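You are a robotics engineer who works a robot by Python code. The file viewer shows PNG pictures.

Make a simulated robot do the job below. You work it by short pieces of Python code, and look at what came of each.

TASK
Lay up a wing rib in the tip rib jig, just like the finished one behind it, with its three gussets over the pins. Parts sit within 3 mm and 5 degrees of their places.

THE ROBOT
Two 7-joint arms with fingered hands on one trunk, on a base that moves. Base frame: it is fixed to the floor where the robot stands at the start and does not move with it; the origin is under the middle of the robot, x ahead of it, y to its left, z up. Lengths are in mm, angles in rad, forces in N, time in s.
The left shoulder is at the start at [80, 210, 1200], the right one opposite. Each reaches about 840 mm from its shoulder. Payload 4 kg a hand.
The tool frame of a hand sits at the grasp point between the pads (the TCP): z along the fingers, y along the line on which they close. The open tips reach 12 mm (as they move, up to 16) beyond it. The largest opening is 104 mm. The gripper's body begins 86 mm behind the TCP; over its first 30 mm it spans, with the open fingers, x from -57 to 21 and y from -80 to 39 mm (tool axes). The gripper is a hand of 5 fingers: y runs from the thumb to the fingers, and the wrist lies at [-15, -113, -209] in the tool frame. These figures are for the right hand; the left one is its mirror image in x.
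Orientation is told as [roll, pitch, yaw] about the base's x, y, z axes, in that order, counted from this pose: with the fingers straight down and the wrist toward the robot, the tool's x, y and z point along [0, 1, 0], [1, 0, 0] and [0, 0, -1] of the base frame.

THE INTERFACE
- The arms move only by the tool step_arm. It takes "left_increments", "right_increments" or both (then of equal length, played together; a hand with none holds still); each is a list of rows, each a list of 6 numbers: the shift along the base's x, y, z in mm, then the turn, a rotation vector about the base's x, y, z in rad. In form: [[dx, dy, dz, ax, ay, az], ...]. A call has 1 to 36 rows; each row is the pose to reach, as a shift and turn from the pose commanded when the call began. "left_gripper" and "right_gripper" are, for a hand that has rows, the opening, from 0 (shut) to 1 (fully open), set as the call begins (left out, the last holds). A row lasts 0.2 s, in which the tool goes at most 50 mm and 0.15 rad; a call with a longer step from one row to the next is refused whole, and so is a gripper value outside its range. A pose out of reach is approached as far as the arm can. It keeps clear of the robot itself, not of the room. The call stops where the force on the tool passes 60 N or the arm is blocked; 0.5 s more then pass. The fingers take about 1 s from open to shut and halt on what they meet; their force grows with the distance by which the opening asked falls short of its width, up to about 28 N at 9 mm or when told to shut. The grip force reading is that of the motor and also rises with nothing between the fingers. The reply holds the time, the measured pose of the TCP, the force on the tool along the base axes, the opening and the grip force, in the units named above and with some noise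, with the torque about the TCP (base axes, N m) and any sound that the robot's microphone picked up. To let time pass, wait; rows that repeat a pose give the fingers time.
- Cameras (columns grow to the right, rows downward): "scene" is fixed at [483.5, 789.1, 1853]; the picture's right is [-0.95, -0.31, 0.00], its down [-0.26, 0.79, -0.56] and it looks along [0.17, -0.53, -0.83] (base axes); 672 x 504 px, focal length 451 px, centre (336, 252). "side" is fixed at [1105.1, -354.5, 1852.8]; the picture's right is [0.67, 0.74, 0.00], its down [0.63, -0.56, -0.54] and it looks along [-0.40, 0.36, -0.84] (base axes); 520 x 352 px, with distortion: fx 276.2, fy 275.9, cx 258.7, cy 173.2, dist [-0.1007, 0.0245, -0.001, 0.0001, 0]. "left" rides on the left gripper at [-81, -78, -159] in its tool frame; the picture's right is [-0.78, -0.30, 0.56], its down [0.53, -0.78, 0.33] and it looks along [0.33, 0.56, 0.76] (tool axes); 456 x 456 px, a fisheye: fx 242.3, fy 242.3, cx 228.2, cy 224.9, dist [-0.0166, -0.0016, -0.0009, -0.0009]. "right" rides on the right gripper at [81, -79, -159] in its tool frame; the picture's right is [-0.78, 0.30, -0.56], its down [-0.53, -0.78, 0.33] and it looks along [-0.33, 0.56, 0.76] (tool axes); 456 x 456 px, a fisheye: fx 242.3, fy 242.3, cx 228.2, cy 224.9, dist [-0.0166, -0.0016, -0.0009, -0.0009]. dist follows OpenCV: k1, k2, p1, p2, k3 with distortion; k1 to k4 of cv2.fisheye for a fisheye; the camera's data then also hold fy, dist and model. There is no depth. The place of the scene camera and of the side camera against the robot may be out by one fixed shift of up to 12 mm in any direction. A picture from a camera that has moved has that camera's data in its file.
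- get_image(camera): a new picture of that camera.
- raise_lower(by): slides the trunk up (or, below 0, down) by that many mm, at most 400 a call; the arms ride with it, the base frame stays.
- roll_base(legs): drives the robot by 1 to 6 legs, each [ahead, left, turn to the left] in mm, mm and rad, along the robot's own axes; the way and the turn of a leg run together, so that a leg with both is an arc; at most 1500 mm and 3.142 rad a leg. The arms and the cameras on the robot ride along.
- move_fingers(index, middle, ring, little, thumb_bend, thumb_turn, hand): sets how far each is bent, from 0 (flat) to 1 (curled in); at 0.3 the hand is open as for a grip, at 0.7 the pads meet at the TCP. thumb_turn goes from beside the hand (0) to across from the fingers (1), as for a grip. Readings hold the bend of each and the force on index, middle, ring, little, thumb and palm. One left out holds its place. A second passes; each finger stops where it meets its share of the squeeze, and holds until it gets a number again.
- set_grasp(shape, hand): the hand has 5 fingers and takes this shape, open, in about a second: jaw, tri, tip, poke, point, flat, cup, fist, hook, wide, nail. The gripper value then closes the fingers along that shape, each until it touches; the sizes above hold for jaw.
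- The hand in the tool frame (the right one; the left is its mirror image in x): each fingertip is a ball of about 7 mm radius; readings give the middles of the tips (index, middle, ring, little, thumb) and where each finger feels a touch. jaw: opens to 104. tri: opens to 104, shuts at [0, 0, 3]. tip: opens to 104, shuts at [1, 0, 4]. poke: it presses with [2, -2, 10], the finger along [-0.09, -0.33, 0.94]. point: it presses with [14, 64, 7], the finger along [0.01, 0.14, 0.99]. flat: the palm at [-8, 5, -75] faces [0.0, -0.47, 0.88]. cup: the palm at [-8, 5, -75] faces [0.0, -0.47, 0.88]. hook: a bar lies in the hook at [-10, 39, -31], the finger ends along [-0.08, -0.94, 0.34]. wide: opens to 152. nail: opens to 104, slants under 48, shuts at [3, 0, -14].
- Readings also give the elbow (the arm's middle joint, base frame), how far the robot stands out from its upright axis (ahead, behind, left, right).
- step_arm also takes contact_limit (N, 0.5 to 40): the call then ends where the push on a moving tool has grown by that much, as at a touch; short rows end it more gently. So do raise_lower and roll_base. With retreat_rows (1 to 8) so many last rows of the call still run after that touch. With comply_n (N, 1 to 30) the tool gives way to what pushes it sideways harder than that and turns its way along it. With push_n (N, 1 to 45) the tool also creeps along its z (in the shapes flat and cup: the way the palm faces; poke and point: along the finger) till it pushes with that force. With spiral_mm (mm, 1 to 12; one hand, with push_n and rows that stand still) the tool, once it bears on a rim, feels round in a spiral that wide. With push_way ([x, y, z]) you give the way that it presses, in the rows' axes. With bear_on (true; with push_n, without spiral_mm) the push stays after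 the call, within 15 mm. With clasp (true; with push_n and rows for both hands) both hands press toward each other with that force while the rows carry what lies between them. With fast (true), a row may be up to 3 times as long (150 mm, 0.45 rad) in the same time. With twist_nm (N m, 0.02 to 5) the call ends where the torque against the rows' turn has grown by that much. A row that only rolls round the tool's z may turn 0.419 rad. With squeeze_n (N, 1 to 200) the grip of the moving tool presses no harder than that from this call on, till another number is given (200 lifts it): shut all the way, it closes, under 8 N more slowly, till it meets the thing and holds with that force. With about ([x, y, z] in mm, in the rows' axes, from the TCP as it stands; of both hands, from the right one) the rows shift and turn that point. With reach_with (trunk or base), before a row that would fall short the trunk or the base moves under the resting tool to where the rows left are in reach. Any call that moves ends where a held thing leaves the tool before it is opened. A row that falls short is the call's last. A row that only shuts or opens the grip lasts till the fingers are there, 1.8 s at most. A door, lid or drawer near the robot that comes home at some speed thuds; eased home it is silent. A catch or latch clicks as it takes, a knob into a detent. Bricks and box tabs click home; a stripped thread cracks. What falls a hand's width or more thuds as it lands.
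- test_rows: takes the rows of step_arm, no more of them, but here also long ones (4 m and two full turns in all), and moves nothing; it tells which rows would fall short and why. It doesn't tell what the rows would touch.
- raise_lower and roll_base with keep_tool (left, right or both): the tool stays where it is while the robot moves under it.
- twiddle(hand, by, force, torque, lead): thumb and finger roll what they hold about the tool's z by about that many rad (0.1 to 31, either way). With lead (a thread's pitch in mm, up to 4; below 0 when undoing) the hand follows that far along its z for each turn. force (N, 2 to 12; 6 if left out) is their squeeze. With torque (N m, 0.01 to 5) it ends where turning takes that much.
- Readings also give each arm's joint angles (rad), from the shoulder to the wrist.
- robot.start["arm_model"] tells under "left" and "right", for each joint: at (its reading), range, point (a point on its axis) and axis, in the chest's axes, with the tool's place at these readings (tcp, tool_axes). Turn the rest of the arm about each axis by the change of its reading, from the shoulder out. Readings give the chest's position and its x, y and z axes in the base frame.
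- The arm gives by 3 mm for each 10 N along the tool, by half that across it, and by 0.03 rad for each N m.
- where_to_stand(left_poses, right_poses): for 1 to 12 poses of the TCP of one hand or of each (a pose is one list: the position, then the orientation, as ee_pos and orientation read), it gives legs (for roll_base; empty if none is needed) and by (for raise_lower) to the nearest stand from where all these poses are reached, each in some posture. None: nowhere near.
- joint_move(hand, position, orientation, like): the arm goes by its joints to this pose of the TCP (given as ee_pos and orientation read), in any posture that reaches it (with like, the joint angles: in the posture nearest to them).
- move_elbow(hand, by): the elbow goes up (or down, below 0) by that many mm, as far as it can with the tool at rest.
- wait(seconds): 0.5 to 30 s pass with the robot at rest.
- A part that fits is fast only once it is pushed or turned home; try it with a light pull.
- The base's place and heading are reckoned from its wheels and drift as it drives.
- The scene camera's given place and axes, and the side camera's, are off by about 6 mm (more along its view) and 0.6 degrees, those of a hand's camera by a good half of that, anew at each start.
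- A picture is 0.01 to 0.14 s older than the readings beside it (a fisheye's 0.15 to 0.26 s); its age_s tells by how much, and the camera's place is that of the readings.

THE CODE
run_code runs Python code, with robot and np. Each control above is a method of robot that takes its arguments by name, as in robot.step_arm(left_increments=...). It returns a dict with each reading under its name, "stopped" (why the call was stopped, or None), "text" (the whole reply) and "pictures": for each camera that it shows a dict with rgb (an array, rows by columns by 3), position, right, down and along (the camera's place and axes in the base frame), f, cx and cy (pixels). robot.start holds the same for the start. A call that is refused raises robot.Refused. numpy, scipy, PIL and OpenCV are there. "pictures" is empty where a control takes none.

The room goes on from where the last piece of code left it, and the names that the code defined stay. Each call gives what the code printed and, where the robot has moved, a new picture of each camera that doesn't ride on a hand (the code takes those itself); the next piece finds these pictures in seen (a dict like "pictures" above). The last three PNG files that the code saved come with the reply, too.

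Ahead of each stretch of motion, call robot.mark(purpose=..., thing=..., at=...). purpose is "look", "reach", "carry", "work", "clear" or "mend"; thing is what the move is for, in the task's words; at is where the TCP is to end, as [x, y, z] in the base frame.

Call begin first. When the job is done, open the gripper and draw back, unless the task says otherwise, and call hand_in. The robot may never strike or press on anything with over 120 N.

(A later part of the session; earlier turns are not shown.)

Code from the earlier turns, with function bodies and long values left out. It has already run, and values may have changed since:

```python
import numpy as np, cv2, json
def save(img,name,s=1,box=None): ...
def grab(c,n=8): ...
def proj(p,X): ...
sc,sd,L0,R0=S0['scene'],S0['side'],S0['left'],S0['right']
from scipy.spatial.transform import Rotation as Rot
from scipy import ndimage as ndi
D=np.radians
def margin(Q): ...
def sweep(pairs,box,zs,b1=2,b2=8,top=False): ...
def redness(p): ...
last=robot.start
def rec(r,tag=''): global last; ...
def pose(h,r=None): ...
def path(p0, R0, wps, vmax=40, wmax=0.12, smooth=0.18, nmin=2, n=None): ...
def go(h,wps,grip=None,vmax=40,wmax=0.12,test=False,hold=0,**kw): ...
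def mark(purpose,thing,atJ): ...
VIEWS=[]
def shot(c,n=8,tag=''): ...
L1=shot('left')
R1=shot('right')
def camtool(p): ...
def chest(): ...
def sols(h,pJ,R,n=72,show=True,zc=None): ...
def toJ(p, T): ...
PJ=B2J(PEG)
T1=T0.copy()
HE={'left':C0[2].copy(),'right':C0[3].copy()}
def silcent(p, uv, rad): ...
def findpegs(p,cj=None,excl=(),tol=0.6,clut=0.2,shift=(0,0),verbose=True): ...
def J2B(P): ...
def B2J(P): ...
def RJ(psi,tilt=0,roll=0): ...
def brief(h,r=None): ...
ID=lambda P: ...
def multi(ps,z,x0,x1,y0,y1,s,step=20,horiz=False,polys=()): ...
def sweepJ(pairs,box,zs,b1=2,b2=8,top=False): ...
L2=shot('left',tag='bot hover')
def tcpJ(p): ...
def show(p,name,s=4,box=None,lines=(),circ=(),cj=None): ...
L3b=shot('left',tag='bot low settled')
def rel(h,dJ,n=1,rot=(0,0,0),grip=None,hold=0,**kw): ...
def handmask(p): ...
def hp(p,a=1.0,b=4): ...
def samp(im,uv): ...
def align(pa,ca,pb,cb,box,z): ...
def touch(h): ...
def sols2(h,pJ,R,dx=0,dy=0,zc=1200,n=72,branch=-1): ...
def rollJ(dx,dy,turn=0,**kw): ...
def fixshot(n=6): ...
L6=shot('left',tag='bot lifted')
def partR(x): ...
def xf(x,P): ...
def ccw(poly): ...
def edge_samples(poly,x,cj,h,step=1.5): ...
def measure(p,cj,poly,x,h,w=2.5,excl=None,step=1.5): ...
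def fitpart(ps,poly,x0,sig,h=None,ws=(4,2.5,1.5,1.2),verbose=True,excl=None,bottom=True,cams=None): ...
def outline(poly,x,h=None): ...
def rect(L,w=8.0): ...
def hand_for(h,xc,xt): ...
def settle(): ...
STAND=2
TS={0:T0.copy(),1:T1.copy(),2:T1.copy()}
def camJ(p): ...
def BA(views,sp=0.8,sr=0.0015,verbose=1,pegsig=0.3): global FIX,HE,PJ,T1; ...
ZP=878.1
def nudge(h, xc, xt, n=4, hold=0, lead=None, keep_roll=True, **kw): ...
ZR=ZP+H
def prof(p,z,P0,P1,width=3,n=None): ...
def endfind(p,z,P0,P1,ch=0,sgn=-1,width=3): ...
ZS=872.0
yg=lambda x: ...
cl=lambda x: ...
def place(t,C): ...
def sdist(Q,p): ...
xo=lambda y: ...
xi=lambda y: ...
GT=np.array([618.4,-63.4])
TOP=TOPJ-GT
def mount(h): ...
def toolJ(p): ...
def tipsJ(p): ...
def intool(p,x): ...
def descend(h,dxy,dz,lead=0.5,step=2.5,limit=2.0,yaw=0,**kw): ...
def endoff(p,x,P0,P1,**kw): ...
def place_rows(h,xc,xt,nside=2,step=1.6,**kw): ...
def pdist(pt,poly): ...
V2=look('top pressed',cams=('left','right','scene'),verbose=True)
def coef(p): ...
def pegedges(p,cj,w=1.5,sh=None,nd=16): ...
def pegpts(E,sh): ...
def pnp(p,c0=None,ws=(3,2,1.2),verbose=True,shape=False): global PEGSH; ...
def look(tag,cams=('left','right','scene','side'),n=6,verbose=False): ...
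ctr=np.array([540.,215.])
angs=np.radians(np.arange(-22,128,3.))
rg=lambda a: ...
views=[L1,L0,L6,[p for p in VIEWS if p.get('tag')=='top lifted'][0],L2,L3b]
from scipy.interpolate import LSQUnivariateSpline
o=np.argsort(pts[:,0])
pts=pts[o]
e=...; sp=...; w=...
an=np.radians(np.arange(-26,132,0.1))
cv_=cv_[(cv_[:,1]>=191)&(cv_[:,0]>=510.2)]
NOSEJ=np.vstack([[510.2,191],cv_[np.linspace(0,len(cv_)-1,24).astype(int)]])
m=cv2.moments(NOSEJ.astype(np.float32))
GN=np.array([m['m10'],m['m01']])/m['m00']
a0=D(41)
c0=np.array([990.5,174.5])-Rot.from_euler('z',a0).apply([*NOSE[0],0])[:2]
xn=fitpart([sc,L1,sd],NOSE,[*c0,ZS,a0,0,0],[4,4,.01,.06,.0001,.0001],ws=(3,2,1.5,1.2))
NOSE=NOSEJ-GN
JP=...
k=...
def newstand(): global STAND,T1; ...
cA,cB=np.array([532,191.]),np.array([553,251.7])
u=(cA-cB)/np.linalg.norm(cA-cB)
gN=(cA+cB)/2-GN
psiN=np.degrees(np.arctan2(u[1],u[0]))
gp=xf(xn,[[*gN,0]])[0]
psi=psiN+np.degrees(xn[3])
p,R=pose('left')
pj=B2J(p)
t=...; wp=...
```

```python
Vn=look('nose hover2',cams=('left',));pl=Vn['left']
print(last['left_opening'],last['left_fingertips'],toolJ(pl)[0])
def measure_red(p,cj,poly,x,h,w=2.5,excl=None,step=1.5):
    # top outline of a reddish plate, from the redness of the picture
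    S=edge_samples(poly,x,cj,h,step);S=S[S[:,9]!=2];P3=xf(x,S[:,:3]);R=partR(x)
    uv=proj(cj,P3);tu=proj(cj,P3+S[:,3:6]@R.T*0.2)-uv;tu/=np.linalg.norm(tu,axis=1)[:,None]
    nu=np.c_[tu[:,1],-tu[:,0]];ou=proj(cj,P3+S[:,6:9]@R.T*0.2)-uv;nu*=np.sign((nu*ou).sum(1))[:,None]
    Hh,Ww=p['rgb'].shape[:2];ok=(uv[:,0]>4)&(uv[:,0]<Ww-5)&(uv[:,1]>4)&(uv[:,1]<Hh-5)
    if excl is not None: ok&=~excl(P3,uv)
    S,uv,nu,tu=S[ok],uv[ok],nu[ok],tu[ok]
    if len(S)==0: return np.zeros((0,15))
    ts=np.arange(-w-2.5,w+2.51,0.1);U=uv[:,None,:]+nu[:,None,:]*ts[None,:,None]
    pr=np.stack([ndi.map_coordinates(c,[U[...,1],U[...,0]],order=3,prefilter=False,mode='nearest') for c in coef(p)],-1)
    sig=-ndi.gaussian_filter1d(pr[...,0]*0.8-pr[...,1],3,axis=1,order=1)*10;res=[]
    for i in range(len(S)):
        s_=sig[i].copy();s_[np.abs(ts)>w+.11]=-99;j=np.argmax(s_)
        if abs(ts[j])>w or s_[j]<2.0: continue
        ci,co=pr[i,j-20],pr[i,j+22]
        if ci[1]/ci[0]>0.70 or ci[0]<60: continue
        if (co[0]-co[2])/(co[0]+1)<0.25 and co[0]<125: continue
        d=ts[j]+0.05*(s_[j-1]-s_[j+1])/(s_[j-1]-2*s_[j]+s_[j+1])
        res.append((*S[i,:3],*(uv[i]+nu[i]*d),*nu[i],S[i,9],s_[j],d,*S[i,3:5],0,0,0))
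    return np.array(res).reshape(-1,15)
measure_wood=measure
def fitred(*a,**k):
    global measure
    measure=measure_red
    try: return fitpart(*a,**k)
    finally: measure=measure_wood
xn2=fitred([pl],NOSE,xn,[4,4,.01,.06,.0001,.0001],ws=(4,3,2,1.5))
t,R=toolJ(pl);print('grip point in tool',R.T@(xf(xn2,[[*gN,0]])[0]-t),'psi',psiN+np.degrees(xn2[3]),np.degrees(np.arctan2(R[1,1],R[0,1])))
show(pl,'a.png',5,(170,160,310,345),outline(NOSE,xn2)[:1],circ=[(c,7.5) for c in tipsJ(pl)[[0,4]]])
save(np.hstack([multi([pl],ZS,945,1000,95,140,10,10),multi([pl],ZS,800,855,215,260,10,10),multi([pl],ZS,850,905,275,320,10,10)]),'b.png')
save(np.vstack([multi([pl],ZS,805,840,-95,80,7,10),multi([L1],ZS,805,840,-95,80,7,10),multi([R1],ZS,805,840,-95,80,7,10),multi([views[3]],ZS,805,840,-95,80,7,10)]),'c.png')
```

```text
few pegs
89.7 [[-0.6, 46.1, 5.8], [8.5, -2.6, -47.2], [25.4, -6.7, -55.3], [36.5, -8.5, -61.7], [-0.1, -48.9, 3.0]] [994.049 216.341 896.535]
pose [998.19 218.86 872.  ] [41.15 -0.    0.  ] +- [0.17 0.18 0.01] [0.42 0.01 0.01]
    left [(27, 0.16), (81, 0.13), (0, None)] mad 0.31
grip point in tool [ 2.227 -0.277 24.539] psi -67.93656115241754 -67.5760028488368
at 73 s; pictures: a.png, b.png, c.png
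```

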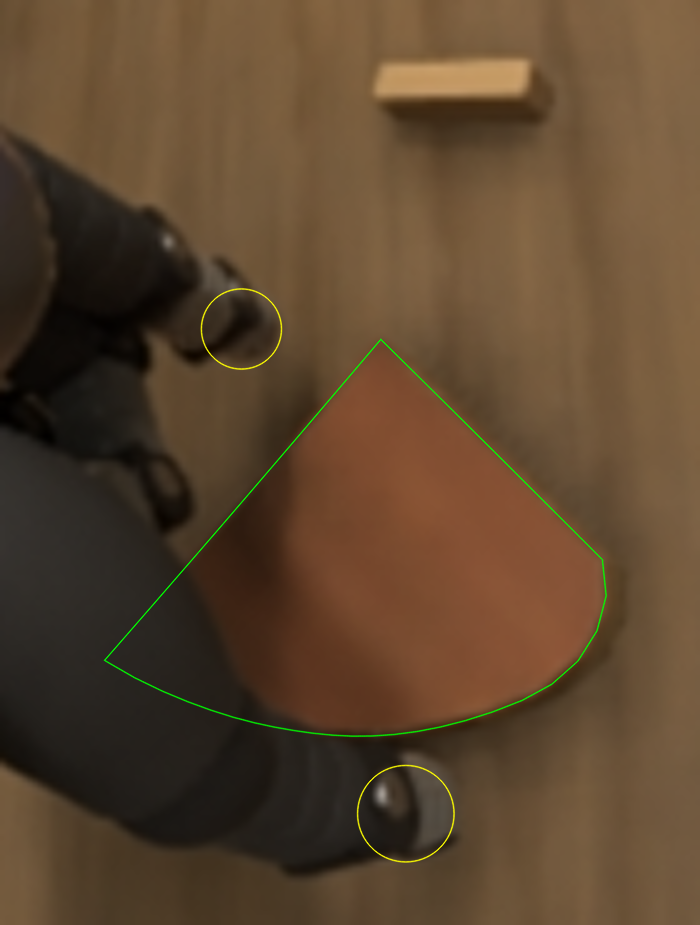

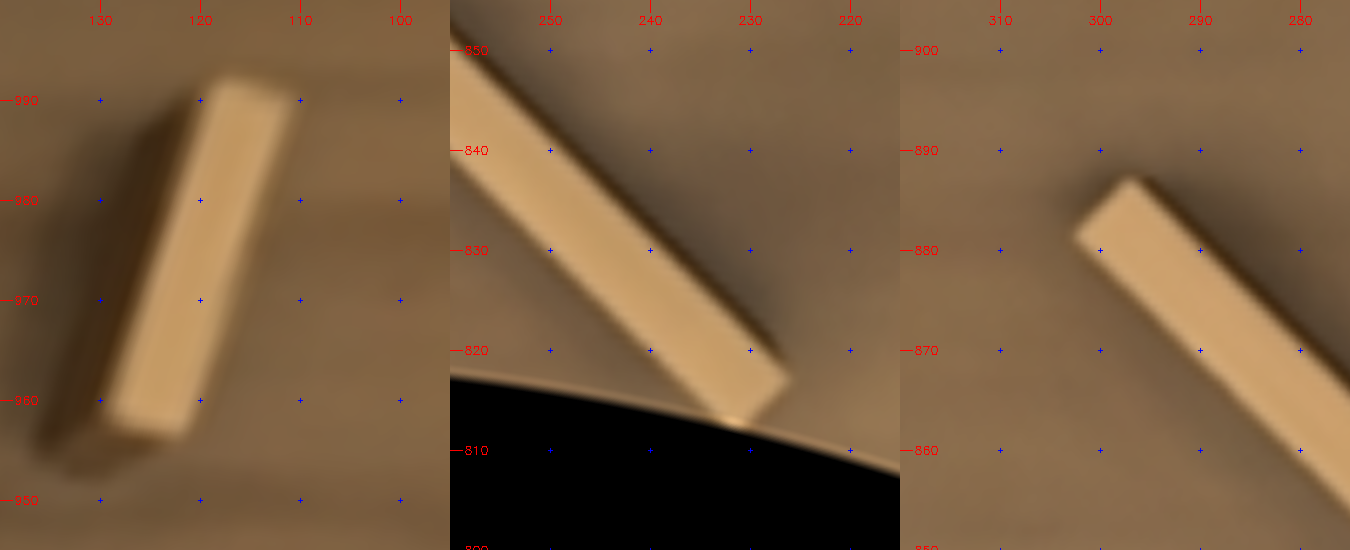

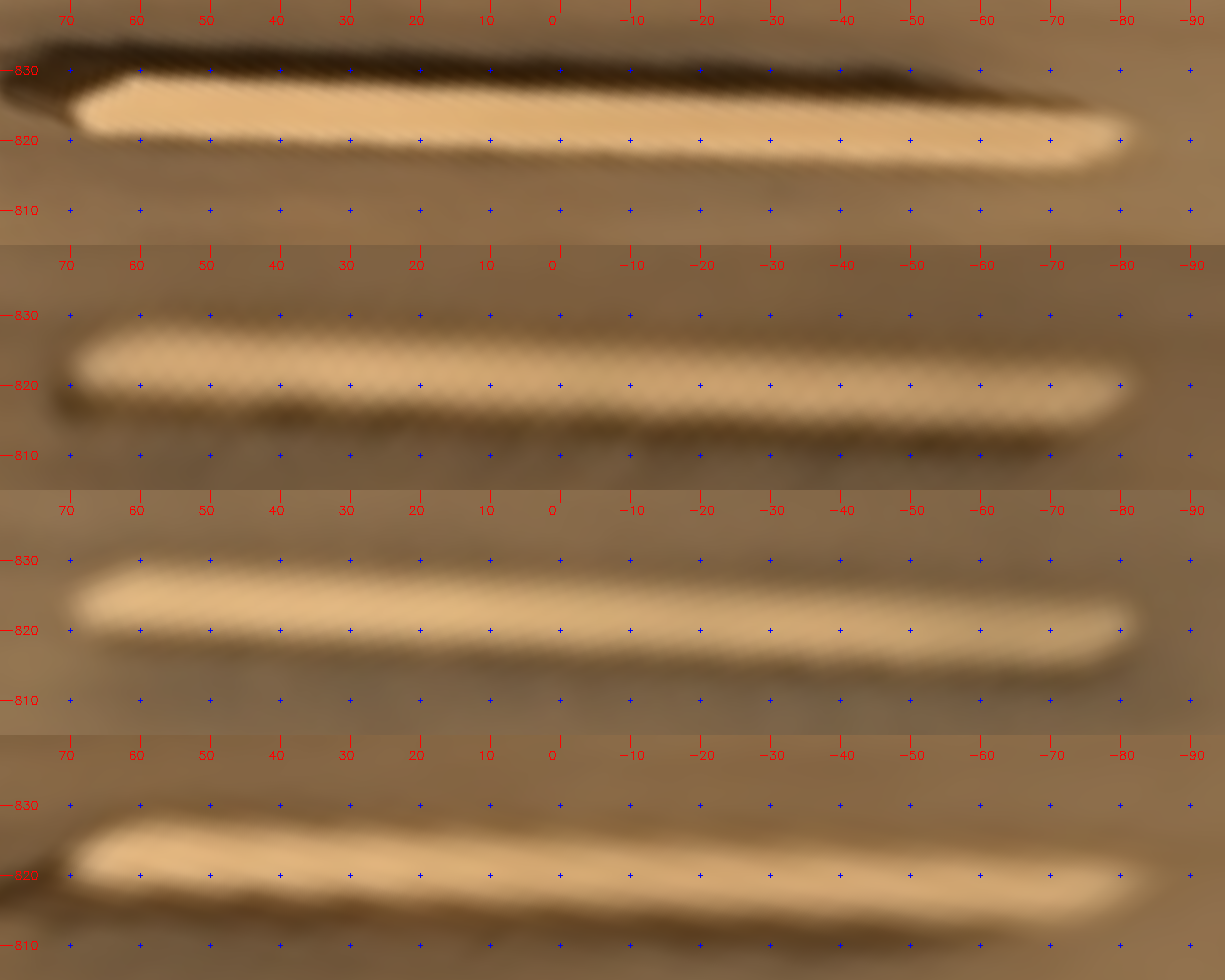

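```python
d=R@np.array([2.2,1.0,0]);print(d)
r=rel('left',[d[0],d[1],-15],3,hold=2,grip=0.75);brief('left')
Vn=look('nose low',cams=('left',));pl=Vn['left']
xn2=fitred([pl],NOSE,xn2,[4,4,.01,.06,.0001,.0001],ws=(4,3,2,1.5))
t,R=toolJ(pl);print(t,'grip point in tool',R.T@(xf(xn2,[[*gN,0]])[0]-t))
show(pl,'a.png',5,(170,160,310,345),outline(NOSE,xn2)[:1],circ=[(c,7.5) for c in tipsJ(pl)[[0,4]]])
```

```text
[ 2.415 -0.085 -0.006]
left t 74.5 J [995.  216.  881.6] ori [  0.     0.34 -67.66] F [-0.2, 1.2, -0.6] open 80.6 grip 0.1 stop None
   q [0.698, 1.335, -1.478, 0.792, 1.873, -1.075, -1.009] elbowJ [ 688.  443. 1119.] chest [272.3, 170.6, 1189.3]
   tips [[-1.1, 46.4, 3.6], [8.5, -2.6, -47.2], [25.4, -6.7, -55.3], [37.4, -7.6, -63.0], [-0.6, -46.8, 2.9]] ff [0.0, 0.0, 0.0, 0.1, 0.0, 0.1]
few pegs
pose [997.48 218.61 872.  ] [40.78 -0.    0.  ] +- [0.15 0.18 0.01] [0.37 0.01 0.01]
    left [(23, 0.15), (89, 0.03), (0, None)] mad 0.29
[994.637 215.434 881.415] grip point in tool [ 1.286 -1.517  9.423]
at 75 s; pictures: scene, side, a.png
```

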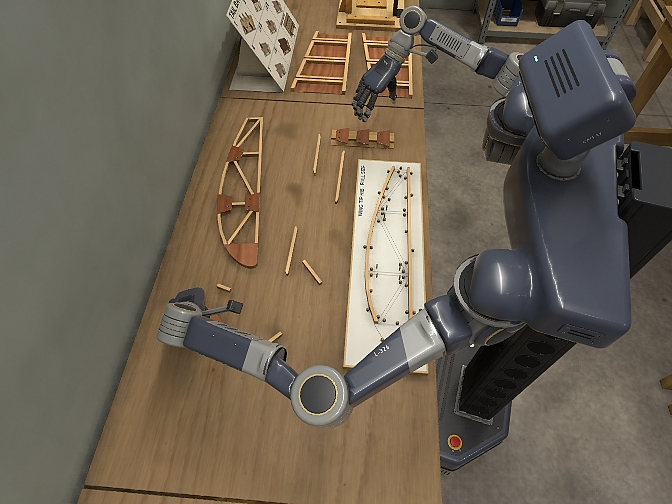

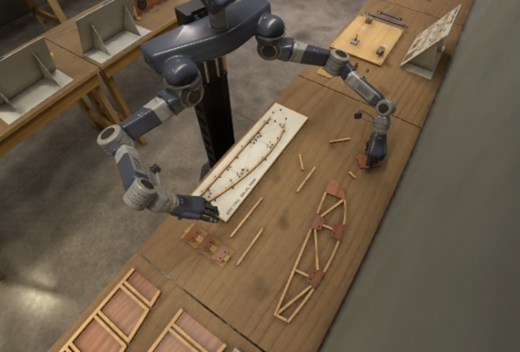

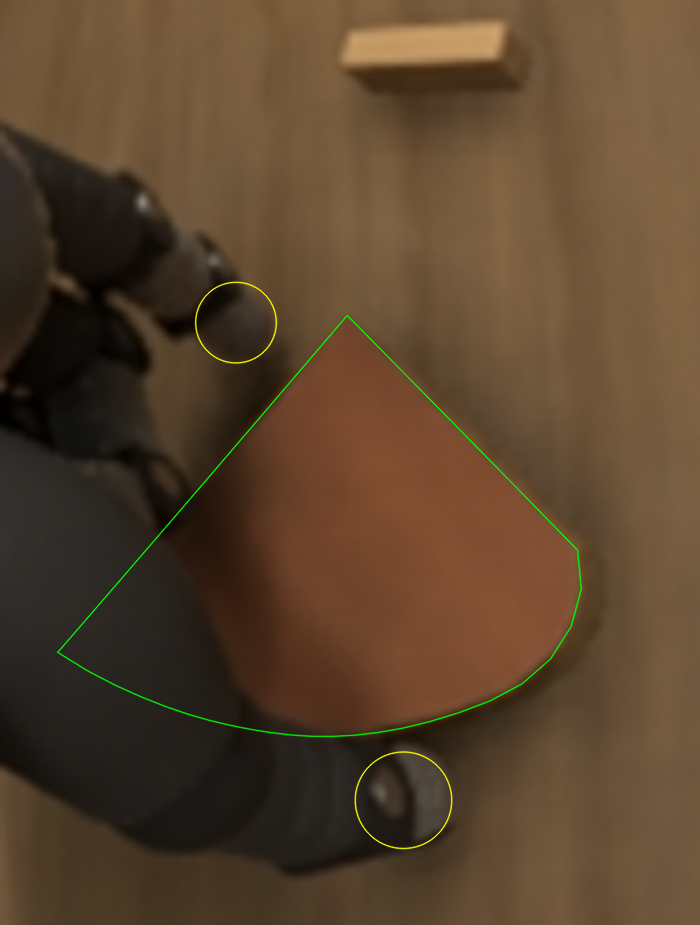

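```python
d=R@np.array([3.4,-1.3,0])
r=descend('left',d[:2],-11.5,step=2.0);brief('left')
if r['stopped']:
    r=rel('left',[0,0,0.3],1,hold=3,grip=0.0,squeeze_n=14);brief('left');touch('left')
    Vn=look('nose gripped',cams=('left',));pl=Vn['left']
    xn3=fitred([pl],NOSE,xn2,[4,4,.01,.1,.0001,.0001],ws=(6,4,3,2,1.5));print(toolJ(pl)[0],intool(pl,xn3)[0])
    show(pl,'a.png',5,(170,160,310,345),outline(NOSE,xn3)[:1],circ=[(c,7.5) for c in tipsJ(pl)[[0,4]]])
```

```text
left t 76.5 J [997.2 216.3 873.3] ori [ -0.06  -0.23 -67.54] F [0.6, -0.7, 3.0] open 72.5 grip 8.3 stop stopped in row 6 (left hand): the force on the tool changed by as much as was asked; the commanded pose now lies on the row's line, as far along as the tool got
   q [0.686, 1.316, -1.463, 0.754, 1.873, -1.073, -1.045] elbowJ [ 686.  437. 1114.] chest [271.9, 170.3, 1189.3]
   tips [[-0.4, 38.0, 5.3], [9.2, -2.9, -51.8], [24.2, -6.7, -59.0], [36.0, -7.6, -65.7], [-0.6, -37.9, 3.9]] ff [3.0, 0.0, 0.0, 0.1, 2.7, 0.1]
left t 77.5 J [996.1 216.2 873.2] ori [ -0.17  -0.17 -67.54] F [0.2, -0.9, 2.8] open 57.5 grip 14.4 stop None
   q [0.686, 1.314, -1.463, 0.754, 1.873, -1.073, -1.044] elbowJ [ 686.  437. 1114.] chest [272.1, 170.3, 1189.3]
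   tips [[-0.5, 36.6, 4.1], [8.5, -2.1, -59.2], [24.3, -5.2, -66.0], [37.5, -6.7, -69.2], [-1.5, -35.0, 3.2]] ff [14.0, 0.0, 0.0, 0.0, 14.4, 0.0]
['left_mean force: [-0.23, -0.17, 2.74]', 'left_ft_torque: [-0.02, 0.02, 0.02]', 'left_touch: [[-2.6, 34.3, 4.0], -, -, -, [-1.8, -31.6, 4.1]]'] []
few pegs
pose [1000.7   212.79  872.  ] [41.37 -0.    0.  ] +- [0.16 0.19 0.01] [0.39 0.01 0.01]
    left [(21, 0.13), (71, -0.0), (0, None)] mad 0.31
[998.587 215.804 874.137] [0.811 3.591 2.142]
at 78 s; pictures: scene, side, a.png
```

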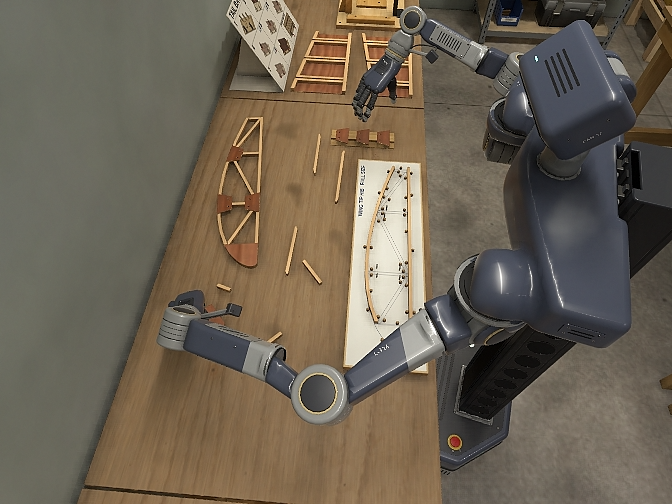

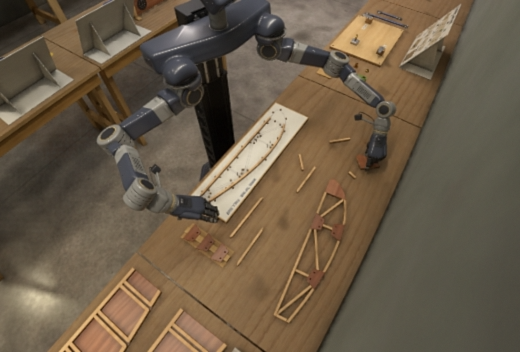

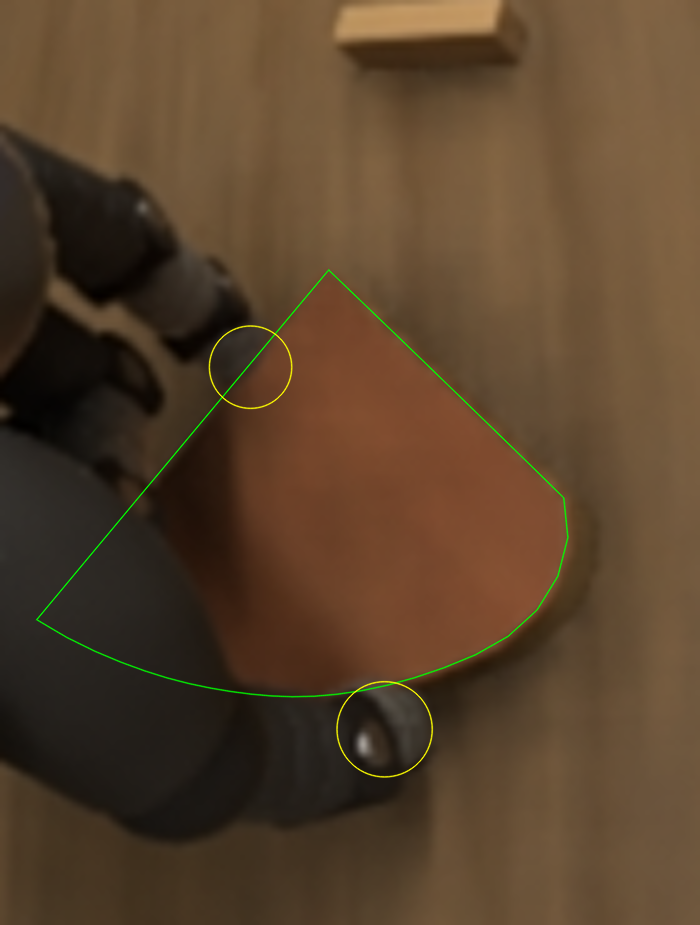

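```python
mark('carry','nose block',[543,221,891])
a=hand_for('left',xn3,xn3+[0,0,14,0,0,0]);b=hand_for('left',xn3,[930,215,935,D(35),0,0]);c=hand_for('left',xn3,[GN[0]+25,GN[1]+2,935,D(2),0,0]);d=hand_for('left',xn3,[*GN,906,0,0,0])
wp=[(a[0],a[1],10),b,c,(d[0],d[1],16)]
t=go('left',wp,test=True)
if 'every row' in t['text']:
    r=go('left',wp,hold=2);brief('left');touch('left')
    V=look('nose hover jig',verbose=True);pl=V['left']
    t_,R_=toolJ(pl);pi,Ri=intool(Vn['left'],xn3);Rp=R_@Ri
    xg=np.r_[t_+R_@pi,Rot.from_matrix(Rp).as_euler('ZXY')];print(xg[:3],np.degrees(xg[3:]))
    show(pl,'a.png',4,(150,130,380,400),outline(NOSE,xg));save(V['scene']['rgb'],'b.png',8,(340,290,440,380))
```

```text
17 every row is in reach
left fingertips at the last pose, as now bent (base frame): [[469.0, 307.0, 901.0], [481.0, 345.0, 964.0], [498.0, 347.0, 970.0], [510.0, 347.0, 975.0], [474.0, 379.0, 902.0]]
left t 81.4 J [546.9 229.2 907.8] ori [   0.06    0.17 -108.97] F [0.9, 0.2, -0.4] open 56.8 grip 13.8 stop None
   q [1.744, 1.279, -1.92, 2.398, 1.67, -1.208, -1.061] elbowJ [ 437.  583. 1111.] chest [271.3, 171.9, 1189.9]
   tips [[-0.5, 36.6, 4.1], [8.5, -2.1, -59.2], [24.9, -4.3, -65.1], [36.5, -5.7, -70.9], [-1.5, -35.0, 3.2]] ff [12.2, 0.0, 0.0, 0.0, 12.4, 0.0]
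['left_mean force: [-0.08, -0.25, -0.57]', 'left_ft_torque: [-0.02, -0.02, 0.0]', 'left_touch: [[-0.7, 33.0, 3.7], -, -, -, [-1.6, -30.0, 2.6]]'] []
left nose hover jig pegs 11 pts 123 mad 0.2 [-0.09  2.18  0.01] [ 1.4 -3.2  0.8] -0.25
right nose hover jig pegs 20 pts 253 mad 0.16 [-1.7   1.99  0.55] [ 0.2 -0.3  1.6] -0.32
[546.957 224.213 904.602] [-0.229  0.119 -0.293]
at 81 s; pictures: scene, side, a.png, b.png
```

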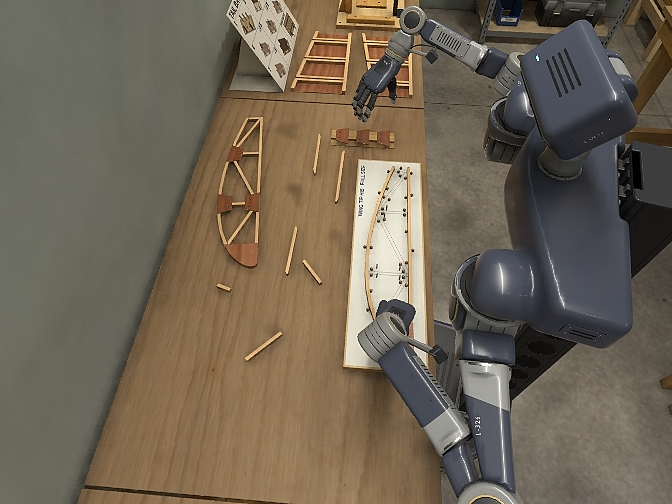

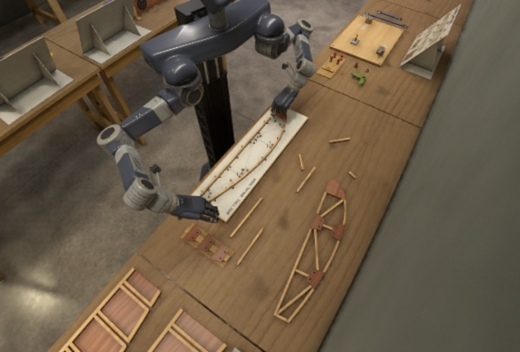

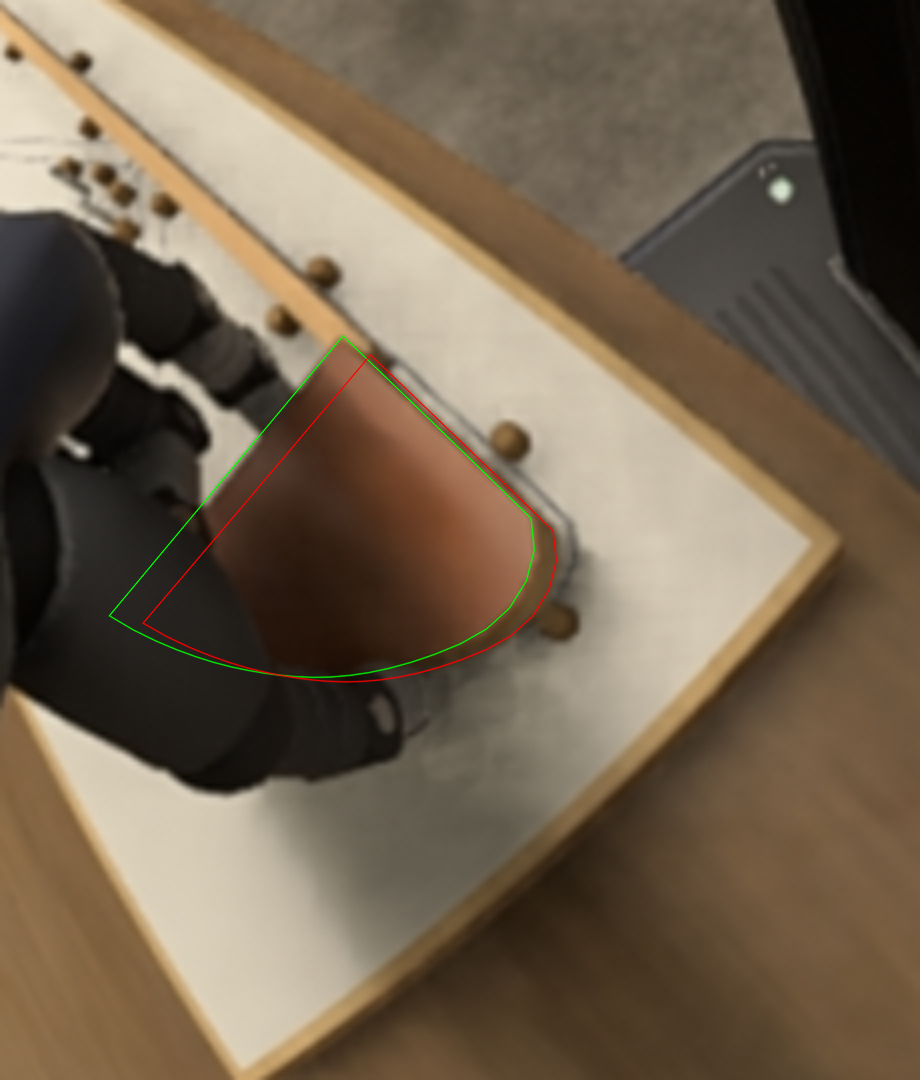

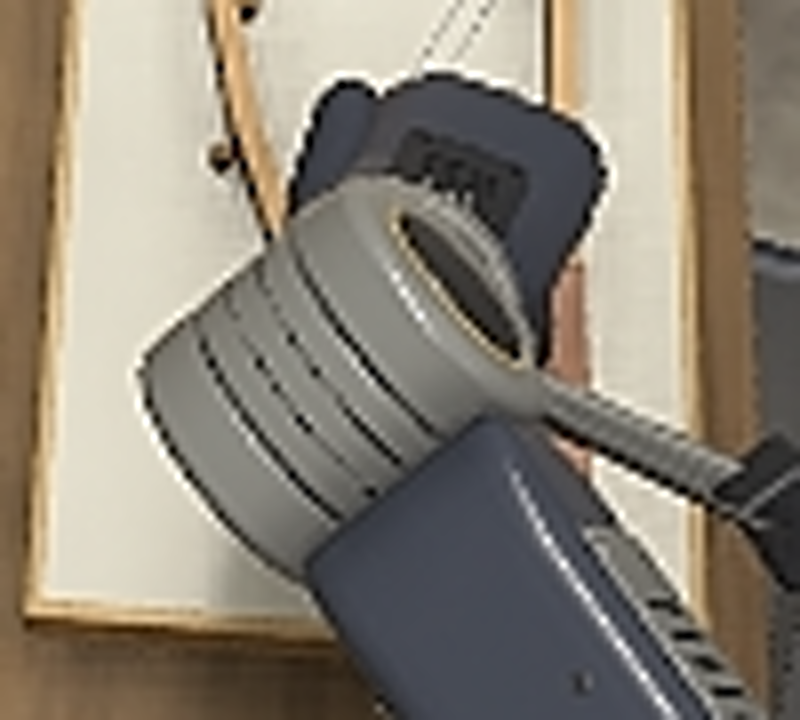

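```python
pp=[p for p in VIEWS if p.get('tag')=='top pressed' and p['cam']=='left'][0];pp['J']=pnp(pp)
xtp=fitpart([pp,V['right']],TOP,[*GT,ZR,0,0,0],[2,2,.01,.01,.0001,.0001],ws=(2,1.5,1.2))
print('top tail',endfind(pp,ZR,[561.5,-306],[558.2,-316]),endfind(V['right'],ZR,[561.5,-306],[558.2,-316]),'bot tail',endfind(pp,ZR,[514.3,-306],[514.3,-316]),endfind(V['right'],ZR,[514.3,-306],[514.3,-316]))
print('top nose',endfind(V2['scene'],ZR,[597.7,182],[592,195]),'bot nose',endfind(V2['scene'],ZR,[514.4,180],[514.4,197]))
xh=fitpart([pl],NOSE,xg,[3,3,.3,.05,.01,.01],ws=(3,2,1.5,1.2))
xh2=fitred([pl],NOSE,xg,[3,3,.3,.05,.01,.01],ws=(3,2,1.5,1.2))
show(pl,'a.png',7,(195,190,310,310),outline(NOSE,xh),circ=[(q+[0,0,.8],3.8) for q in PJ])
```

```text
left top pressed pegs 28 pts 296 mad 0.19 [0.47 1.96 1.2 ] [-2.5 -1.6  1.8] -0.01
pose [617.58 -64.14 890.1 ] [-0.14  0.   -0.  ] +- [0.15 0.32 0.01] [0.05 0.01 0.01]
    left [(58, -0.04), (75, 0.15), (25, -0.06)] mad 0.16
    right [(108, 0.18), (114, -0.16), (18, 0.11)] mad 0.34
top tail (array([ 558.87, -313.98]), np.float64(30.4)) (array([ 558.96, -313.69]), np.float64(32.0)) bot tail (array([ 514.3, -311.7]), np.float64(48.0)) (array([ 514.3, -312.7]), np.float64(39.4))
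top nose (array([594.49, 189.33]), np.float64(44.8)) bot nose (array([514.4, 193.6]), np.float64(21.4))
pose [547.23 225.03 904.63] [ 1.04 -0.09 -0.23] +- [0.15 0.33 0.3 ] [0.46 0.51 0.56]
    left [(6, 0.47), (64, -0.0), (2, -0.05)] mad 0.16
pose [545.92 225.26 904.66] [ 1.06 -0.26 -0.18] +- [0.28 0.29 0.29] [0.6  0.42 0.53]
    left [(19, 0.16), (32, 0.13), (0, None)] mad 0.26
at 81 s; pictures: a.png
```

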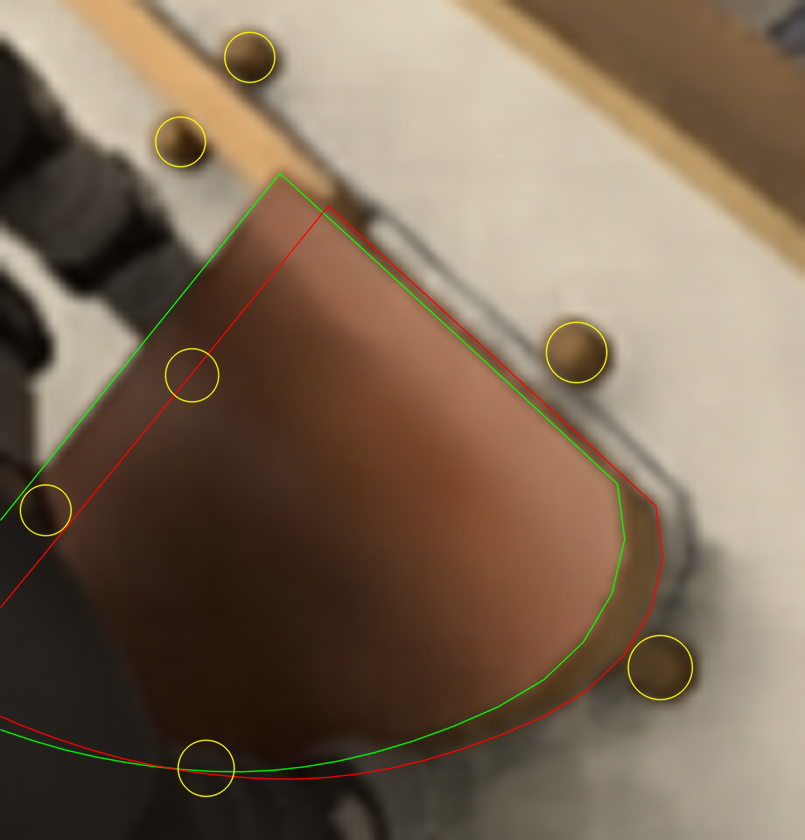

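```python
print('bot nose',endfind(pl,ZR,[512,183],[512,196],width=1.5))
xc=np.array([547.0,224.9,904.6,D(0.7),0,0])
r=place_rows('left',xc,[545.0,222.2,898.5,0,0,0],step=2.0,contact_limit=2.5);brief('left');settle()
V=look('nose low jig',cams=('left',),verbose=True);pl=V['left']
def predict(p,ref,x):
    t_,R_=toolJ(p);pi,Ri=intool(ref,x);return np.r_[t_+R_@pi,Rot.from_matrix(R_@Ri).as_euler('ZXY')]
xg=predict(pl,Vn['left'],xn3);print(xg[:3],np.degrees(xg[3:]))
xh=fitpart([pl],NOSE,xg,[3,3,.3,.05,.01,.01],ws=(3,2,1.5,1.2))
show(pl,'a.png',7,(195,190,310,310),outline(NOSE,xh)+[np.c_[np.vstack([NOSEJ,NOSEJ[:1]]),np.full(len(NOSEJ)+1,xh[2])]])
```

```text
bot nose (array([512. , 191.8]), np.float64(28.1))
left t 83.1 J [543.7 225.4 902.2] ori [   0.11   -0.23 -109.66] F [0.4, 0.0, -0.1] open 56.9 grip 14.3 stop None
   q [1.74, 1.264, -1.955, 2.395, 1.644, -1.194, -1.07] elbowJ [ 437.  582. 1105.] chest [271.2, 171.9, 1189.9]
   tips [[-0.5, 36.6, 4.1], [8.5, -2.1, -59.2], [24.9, -4.3, -65.1], [36.5, -5.7, -70.9], [0.2, -34.5, 2.8]] ff [12.3, 0.0, 0.0, 0.0, 12.7, 0.0]
left nose low jig pegs 11 pts 109 mad 0.17 [-0.36  2.02  0.37] [ 1.1 -1.1  2. ] -0.23
[544.801 220.746 898.627] [-0.74  -0.344 -0.269]
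pose [545.36 221.4  898.64] [ 0.   -0.45 -0.24] +- [0.13 0.34 0.3 ] [0.38 0.55 0.57]
    left [(5, 1.09), (65, -0.0), (0, None)] mad 0.15
at 84 s; pictures: scene, side, a.png
```

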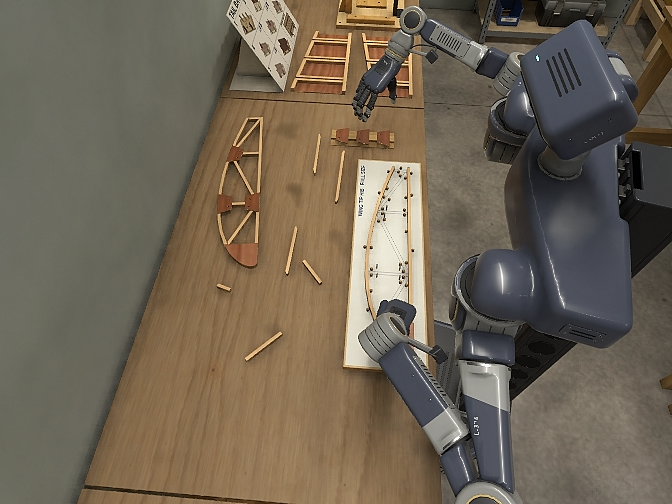

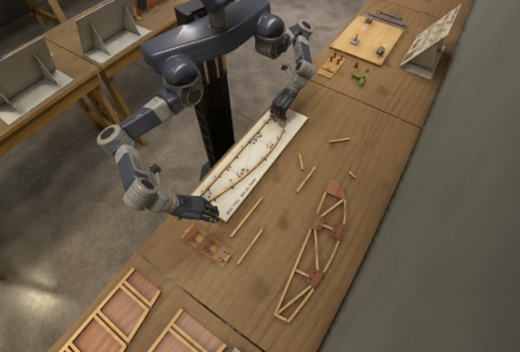

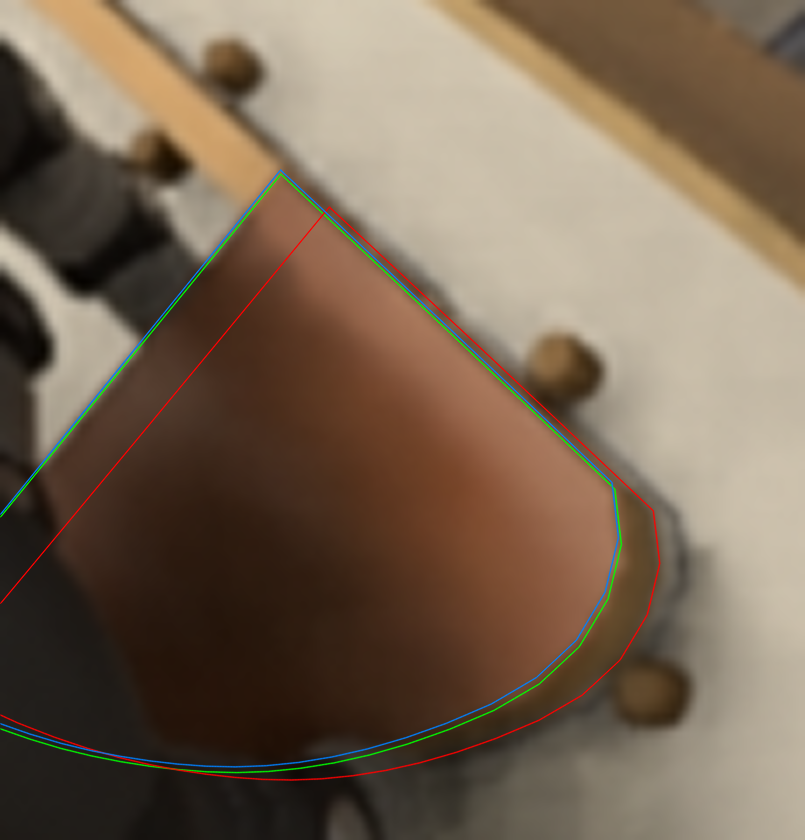

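```python
r=descend('left',(-0.2,-0.1),-11.5,step=1.6,limit=4.0);brief('left');touch('left')
V=look('nose down',cams=('left',),verbose=True);pl=V['left']
xg=predict(pl,Vn['left'],xn3);print(xg[:3],np.degrees(xg[3:]),toolJ(pl)[0])
xh=fitpart([pl],NOSE,xg,[3,3,1,.05,.03,.03],ws=(3,2,1.5,1.2))
show(pl,'a.png',7,(195,190,310,310),outline(NOSE,np.array([*GN,ZR,0,0,0])))
```

```text
left t 85.6 J [543.4 224.7 894.3] ori [   0.11   -0.23 -109.66] F [0.7, -0.6, 1.0] open 56.9 grip 13.9 stop stopped in row 8 (left hand): the force on the tool changed by as much as was asked; the commanded pose now lies on the row's line, as far along as the tool got
   q [1.745, 1.251, -1.991, 2.384, 1.613, -1.18, -1.08] elbowJ [ 436.  581. 1103.] chest [271.3, 171.7, 1189.9]
   tips [[1.3, 36.9, 4.6], [8.5, -2.1, -59.2], [24.9, -4.3, -65.1], [36.5, -5.7, -70.9], [0.2, -34.5, 2.8]] ff [12.9, 0.1, 0.0, 0.0, 12.6, 0.0]
['left_ft_torque: [0.0, 0.0, -0.02]', 'left_touch: [[-0.7, 32.6, 3.9], -, -, -, [-0.8, -29.3, 3.2]]'] []
left nose down pegs 14 pts 120 mad 0.18 [0.45 1.42 0.82] [ 0.7 -0.4 -0.3] -0.18
[544.49  220.211 891.51 ] [-0.729 -0.278 -0.268] [544.974 224.045 893.671]
pose [545.35 219.37 891.88] [-0.29 -1.44  0.66] +- [0.19 0.72 0.94] [0.42 0.98 1.55]
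    left [(6, 0.33), (64, 0.04), (0, None)] mad 0.13
at 86 s; pictures: scene, side, a.png
```

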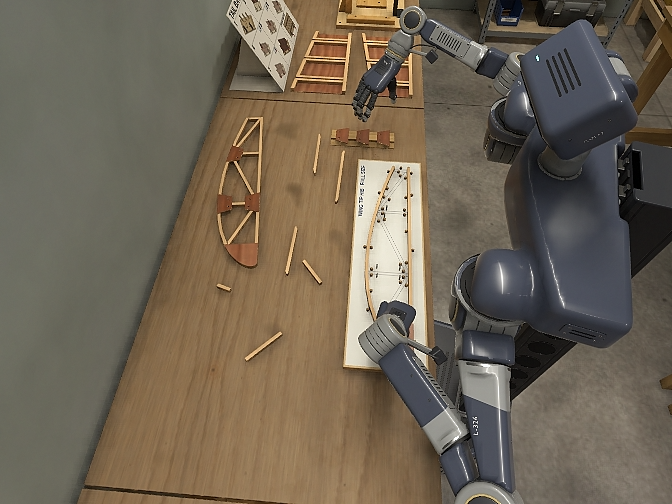

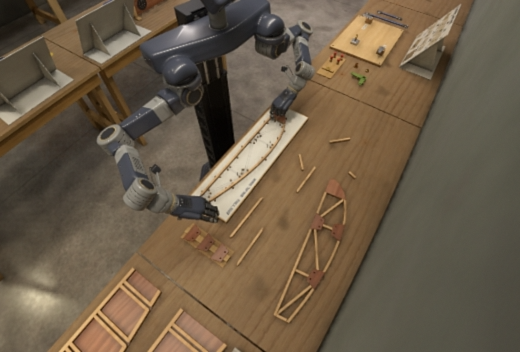

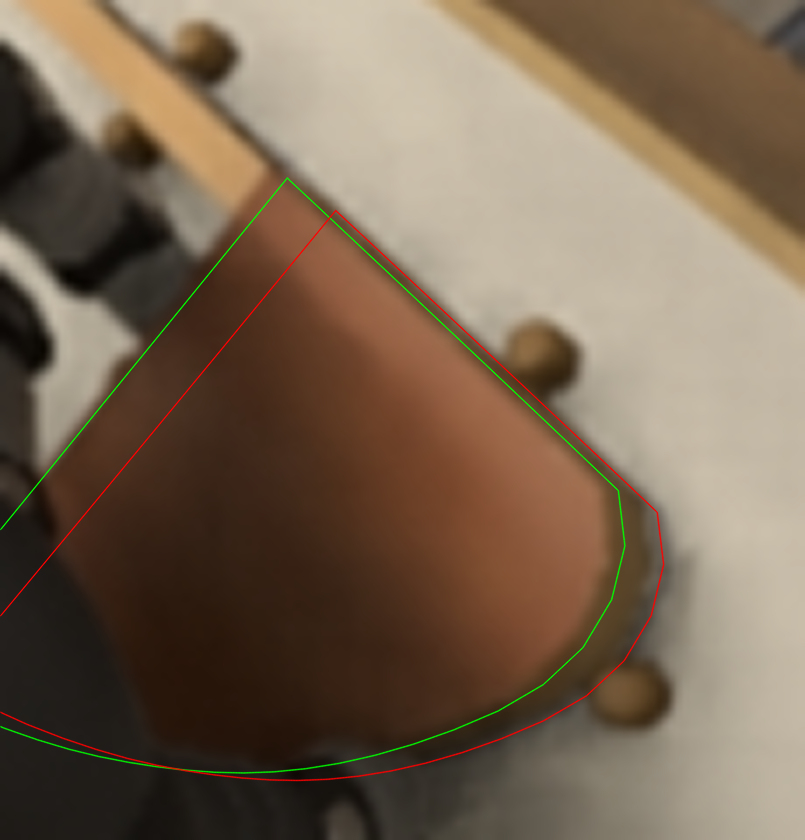

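```python
r=rel('left',[0,0.6,-3.2],3,hold=2);brief('left');touch('left')
V=look('nose down2',cams=('left',),verbose=True);pl=V['left']
xg=predict(pl,Vn['left'],xn3);print(xg[:3],np.degrees(xg[3:]),toolJ(pl)[0])
xh=fitpart([pl],NOSE,xg,[3,3,1,.05,.03,.03],ws=(3,2,1.5,1.2))
show(pl,'a.png',7,(195,190,310,310),outline(NOSE,np.array([*GN,ZR,0,0,0])))
```

```text
left t 86.7 J [544.  224.7 893.2] ori [   0.11   -0.23 -109.66] F [2.2, -1.7, 6.1] open 56.7 grip 14.2 stop None
   q [1.714, 1.33, -1.991, 2.389, 1.665, -1.112, -1.084] elbowJ [ 444.  589. 1118.] chest [272.0, 170.2, 1183.5]
   tips [[1.3, 36.9, 4.6], [8.5, -2.1, -59.2], [24.9, -4.3, -65.1], [36.5, -5.7, -70.9], [1.3, -33.8, 2.7]] ff [13.7, 0.0, 0.0, 0.1, 12.3, 0.1]
['left_mean force: [1.79, -1.5, 6.27]', 'left_ft_torque: [0.02, 0.0, 0.04]', 'left_touch: [[-0.3, 32.6, 4.3], -, -, -, [-0.6, -29.2, 2.6]]'] []
left nose down2 pegs 14 pts 125 mad 0.18 [0.13 1.06 1.75] [ 1.9 -0.6 -0.5] -0.2
[544.548 220.655 890.453] [-0.626 -0.37  -0.249] [545.017 224.472 892.571]
pose [545.39 218.97 890.84] [-0.22 -1.27  0.68] +- [0.19 0.73 0.94] [0.41 0.93 1.54]
    left [(6, 0.1), (64, 0.02), (0, None)] mad 0.13
at 87 s; pictures: scene, side, a.png
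```

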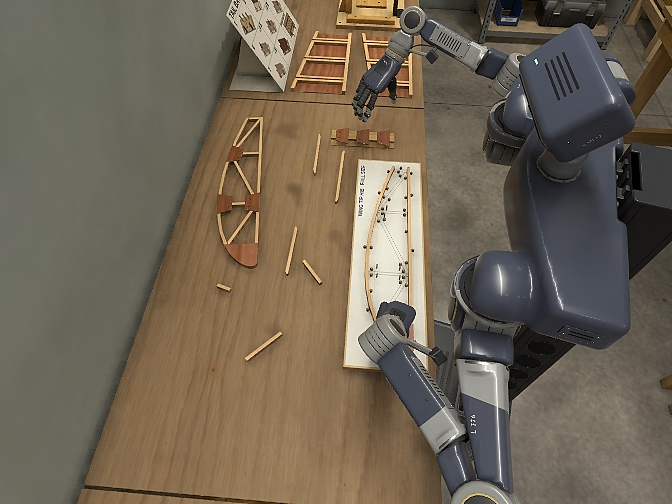

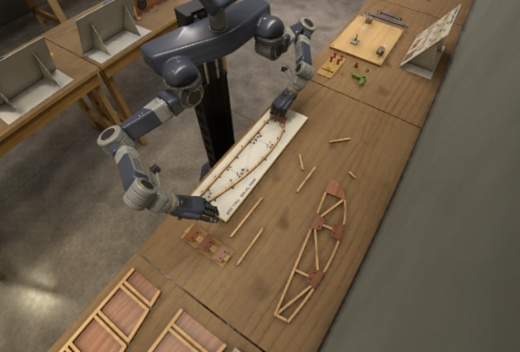

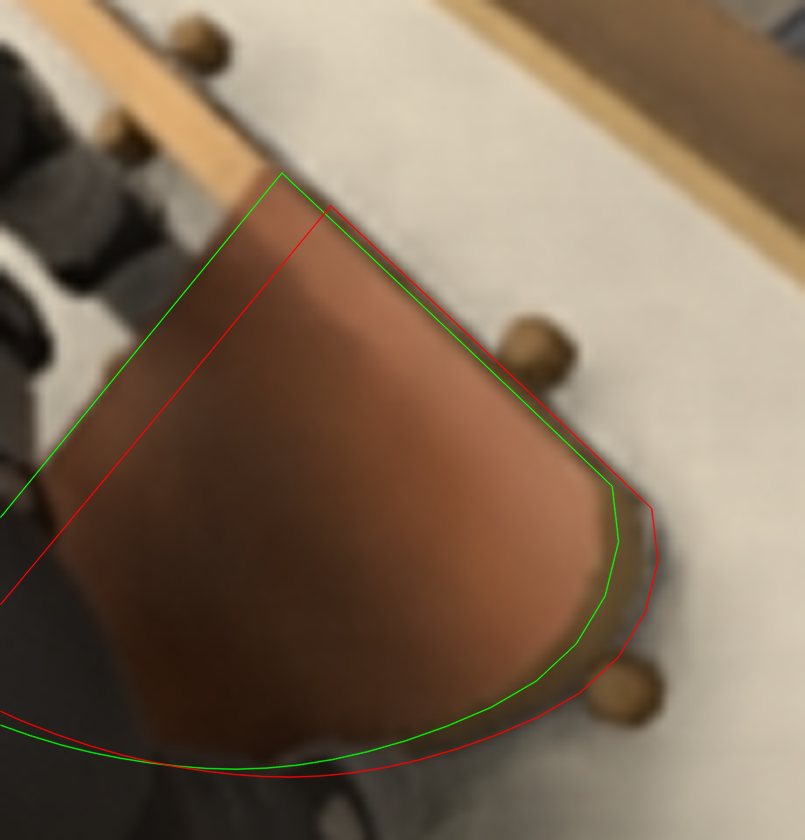

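```python
mark('clear','nose block',[560,215,945])
r=rel('left',[0,0,1.5],1,hold=3,grip=0.74);brief('left')
p,R=pose('left');pj=B2J(p)
r=go('left',[(pj+[0,0,30],R,18),([640,205,965],RJ(-102))],hold=2);brief('left')
V=look('after nose',verbose=True);pl=V['left']
xnf=fitpart([pl,V['scene']],NOSE,[*GN,ZR,0,0,0],[3,3,2,.05,.03,.03],ws=(3,2,1.5,1.2))
show(pl,'a.png',4,(200,130,456,380),outline(NOSE,np.array([*GN,ZR,0,0,0])))
```

```text
left t 88.0 J [543.3 225.9 891.1] ori [   0.11   -0.23 -109.66] F [0.2, 0.6, 0.2] open 76.3 grip 0.1 stop None
   q [1.719, 1.33, -1.997, 2.389, 1.663, -1.112, -1.091] elbowJ [ 444.  588. 1122.] chest [271.4, 171.6, 1184.0]
   tips [[0.2, 45.6, 4.2], [9.2, -4.1, -49.4], [24.9, -6.7, -58.2], [36.8, -7.6, -63.7], [-0.4, -46.2, 3.2]] ff [0.0, 0.0, 0.0, 0.1, 0.1, 0.1]
left t 90.5 J [639.2 206.1 965.6] ori [  -0.06    0.17 -102.09] F [-0.5, 0.2, 0.4] open 76.3 grip 0.1 stop None
   q [1.405, 1.433, -1.553, 2.176, 1.932, -1.21, -0.843] elbowJ [ 532.  574. 1147.] chest [271.4, 170.9, 1184.7]
   tips [[0.2, 45.6, 4.2], [8.8, -4.1, -47.2], [25.6, -6.6, -54.6], [35.8, -6.9, -61.6], [-0.4, -46.2, 3.2]] ff [0.1, 0.0, 0.1, 0.0, 0.1, 0.0]
left after nose pegs 21 pts 229 mad 0.16 [-0.4   1.22  1.27] [ 1.7 -0.4 -0.2] -0.17
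right after nose pegs 20 pts 251 mad 0.15 [-1.52  1.98  0.8 ] [ 0.4 -0.2  1.7] -0.31
pose [543.83 221.57 891.14] [0.57 1.39 0.6 ] +- [0.27 0.26 0.86] [0.46 1.07 0.98]
    left [(95, 0.0), (62, -0.03), (28, 0.37)] mad 0.2
    scene [(26, 0.17), (21, -0.44), (9, -0.11)] mad 0.27
at 91 s; pictures: scene, side, a.png
```

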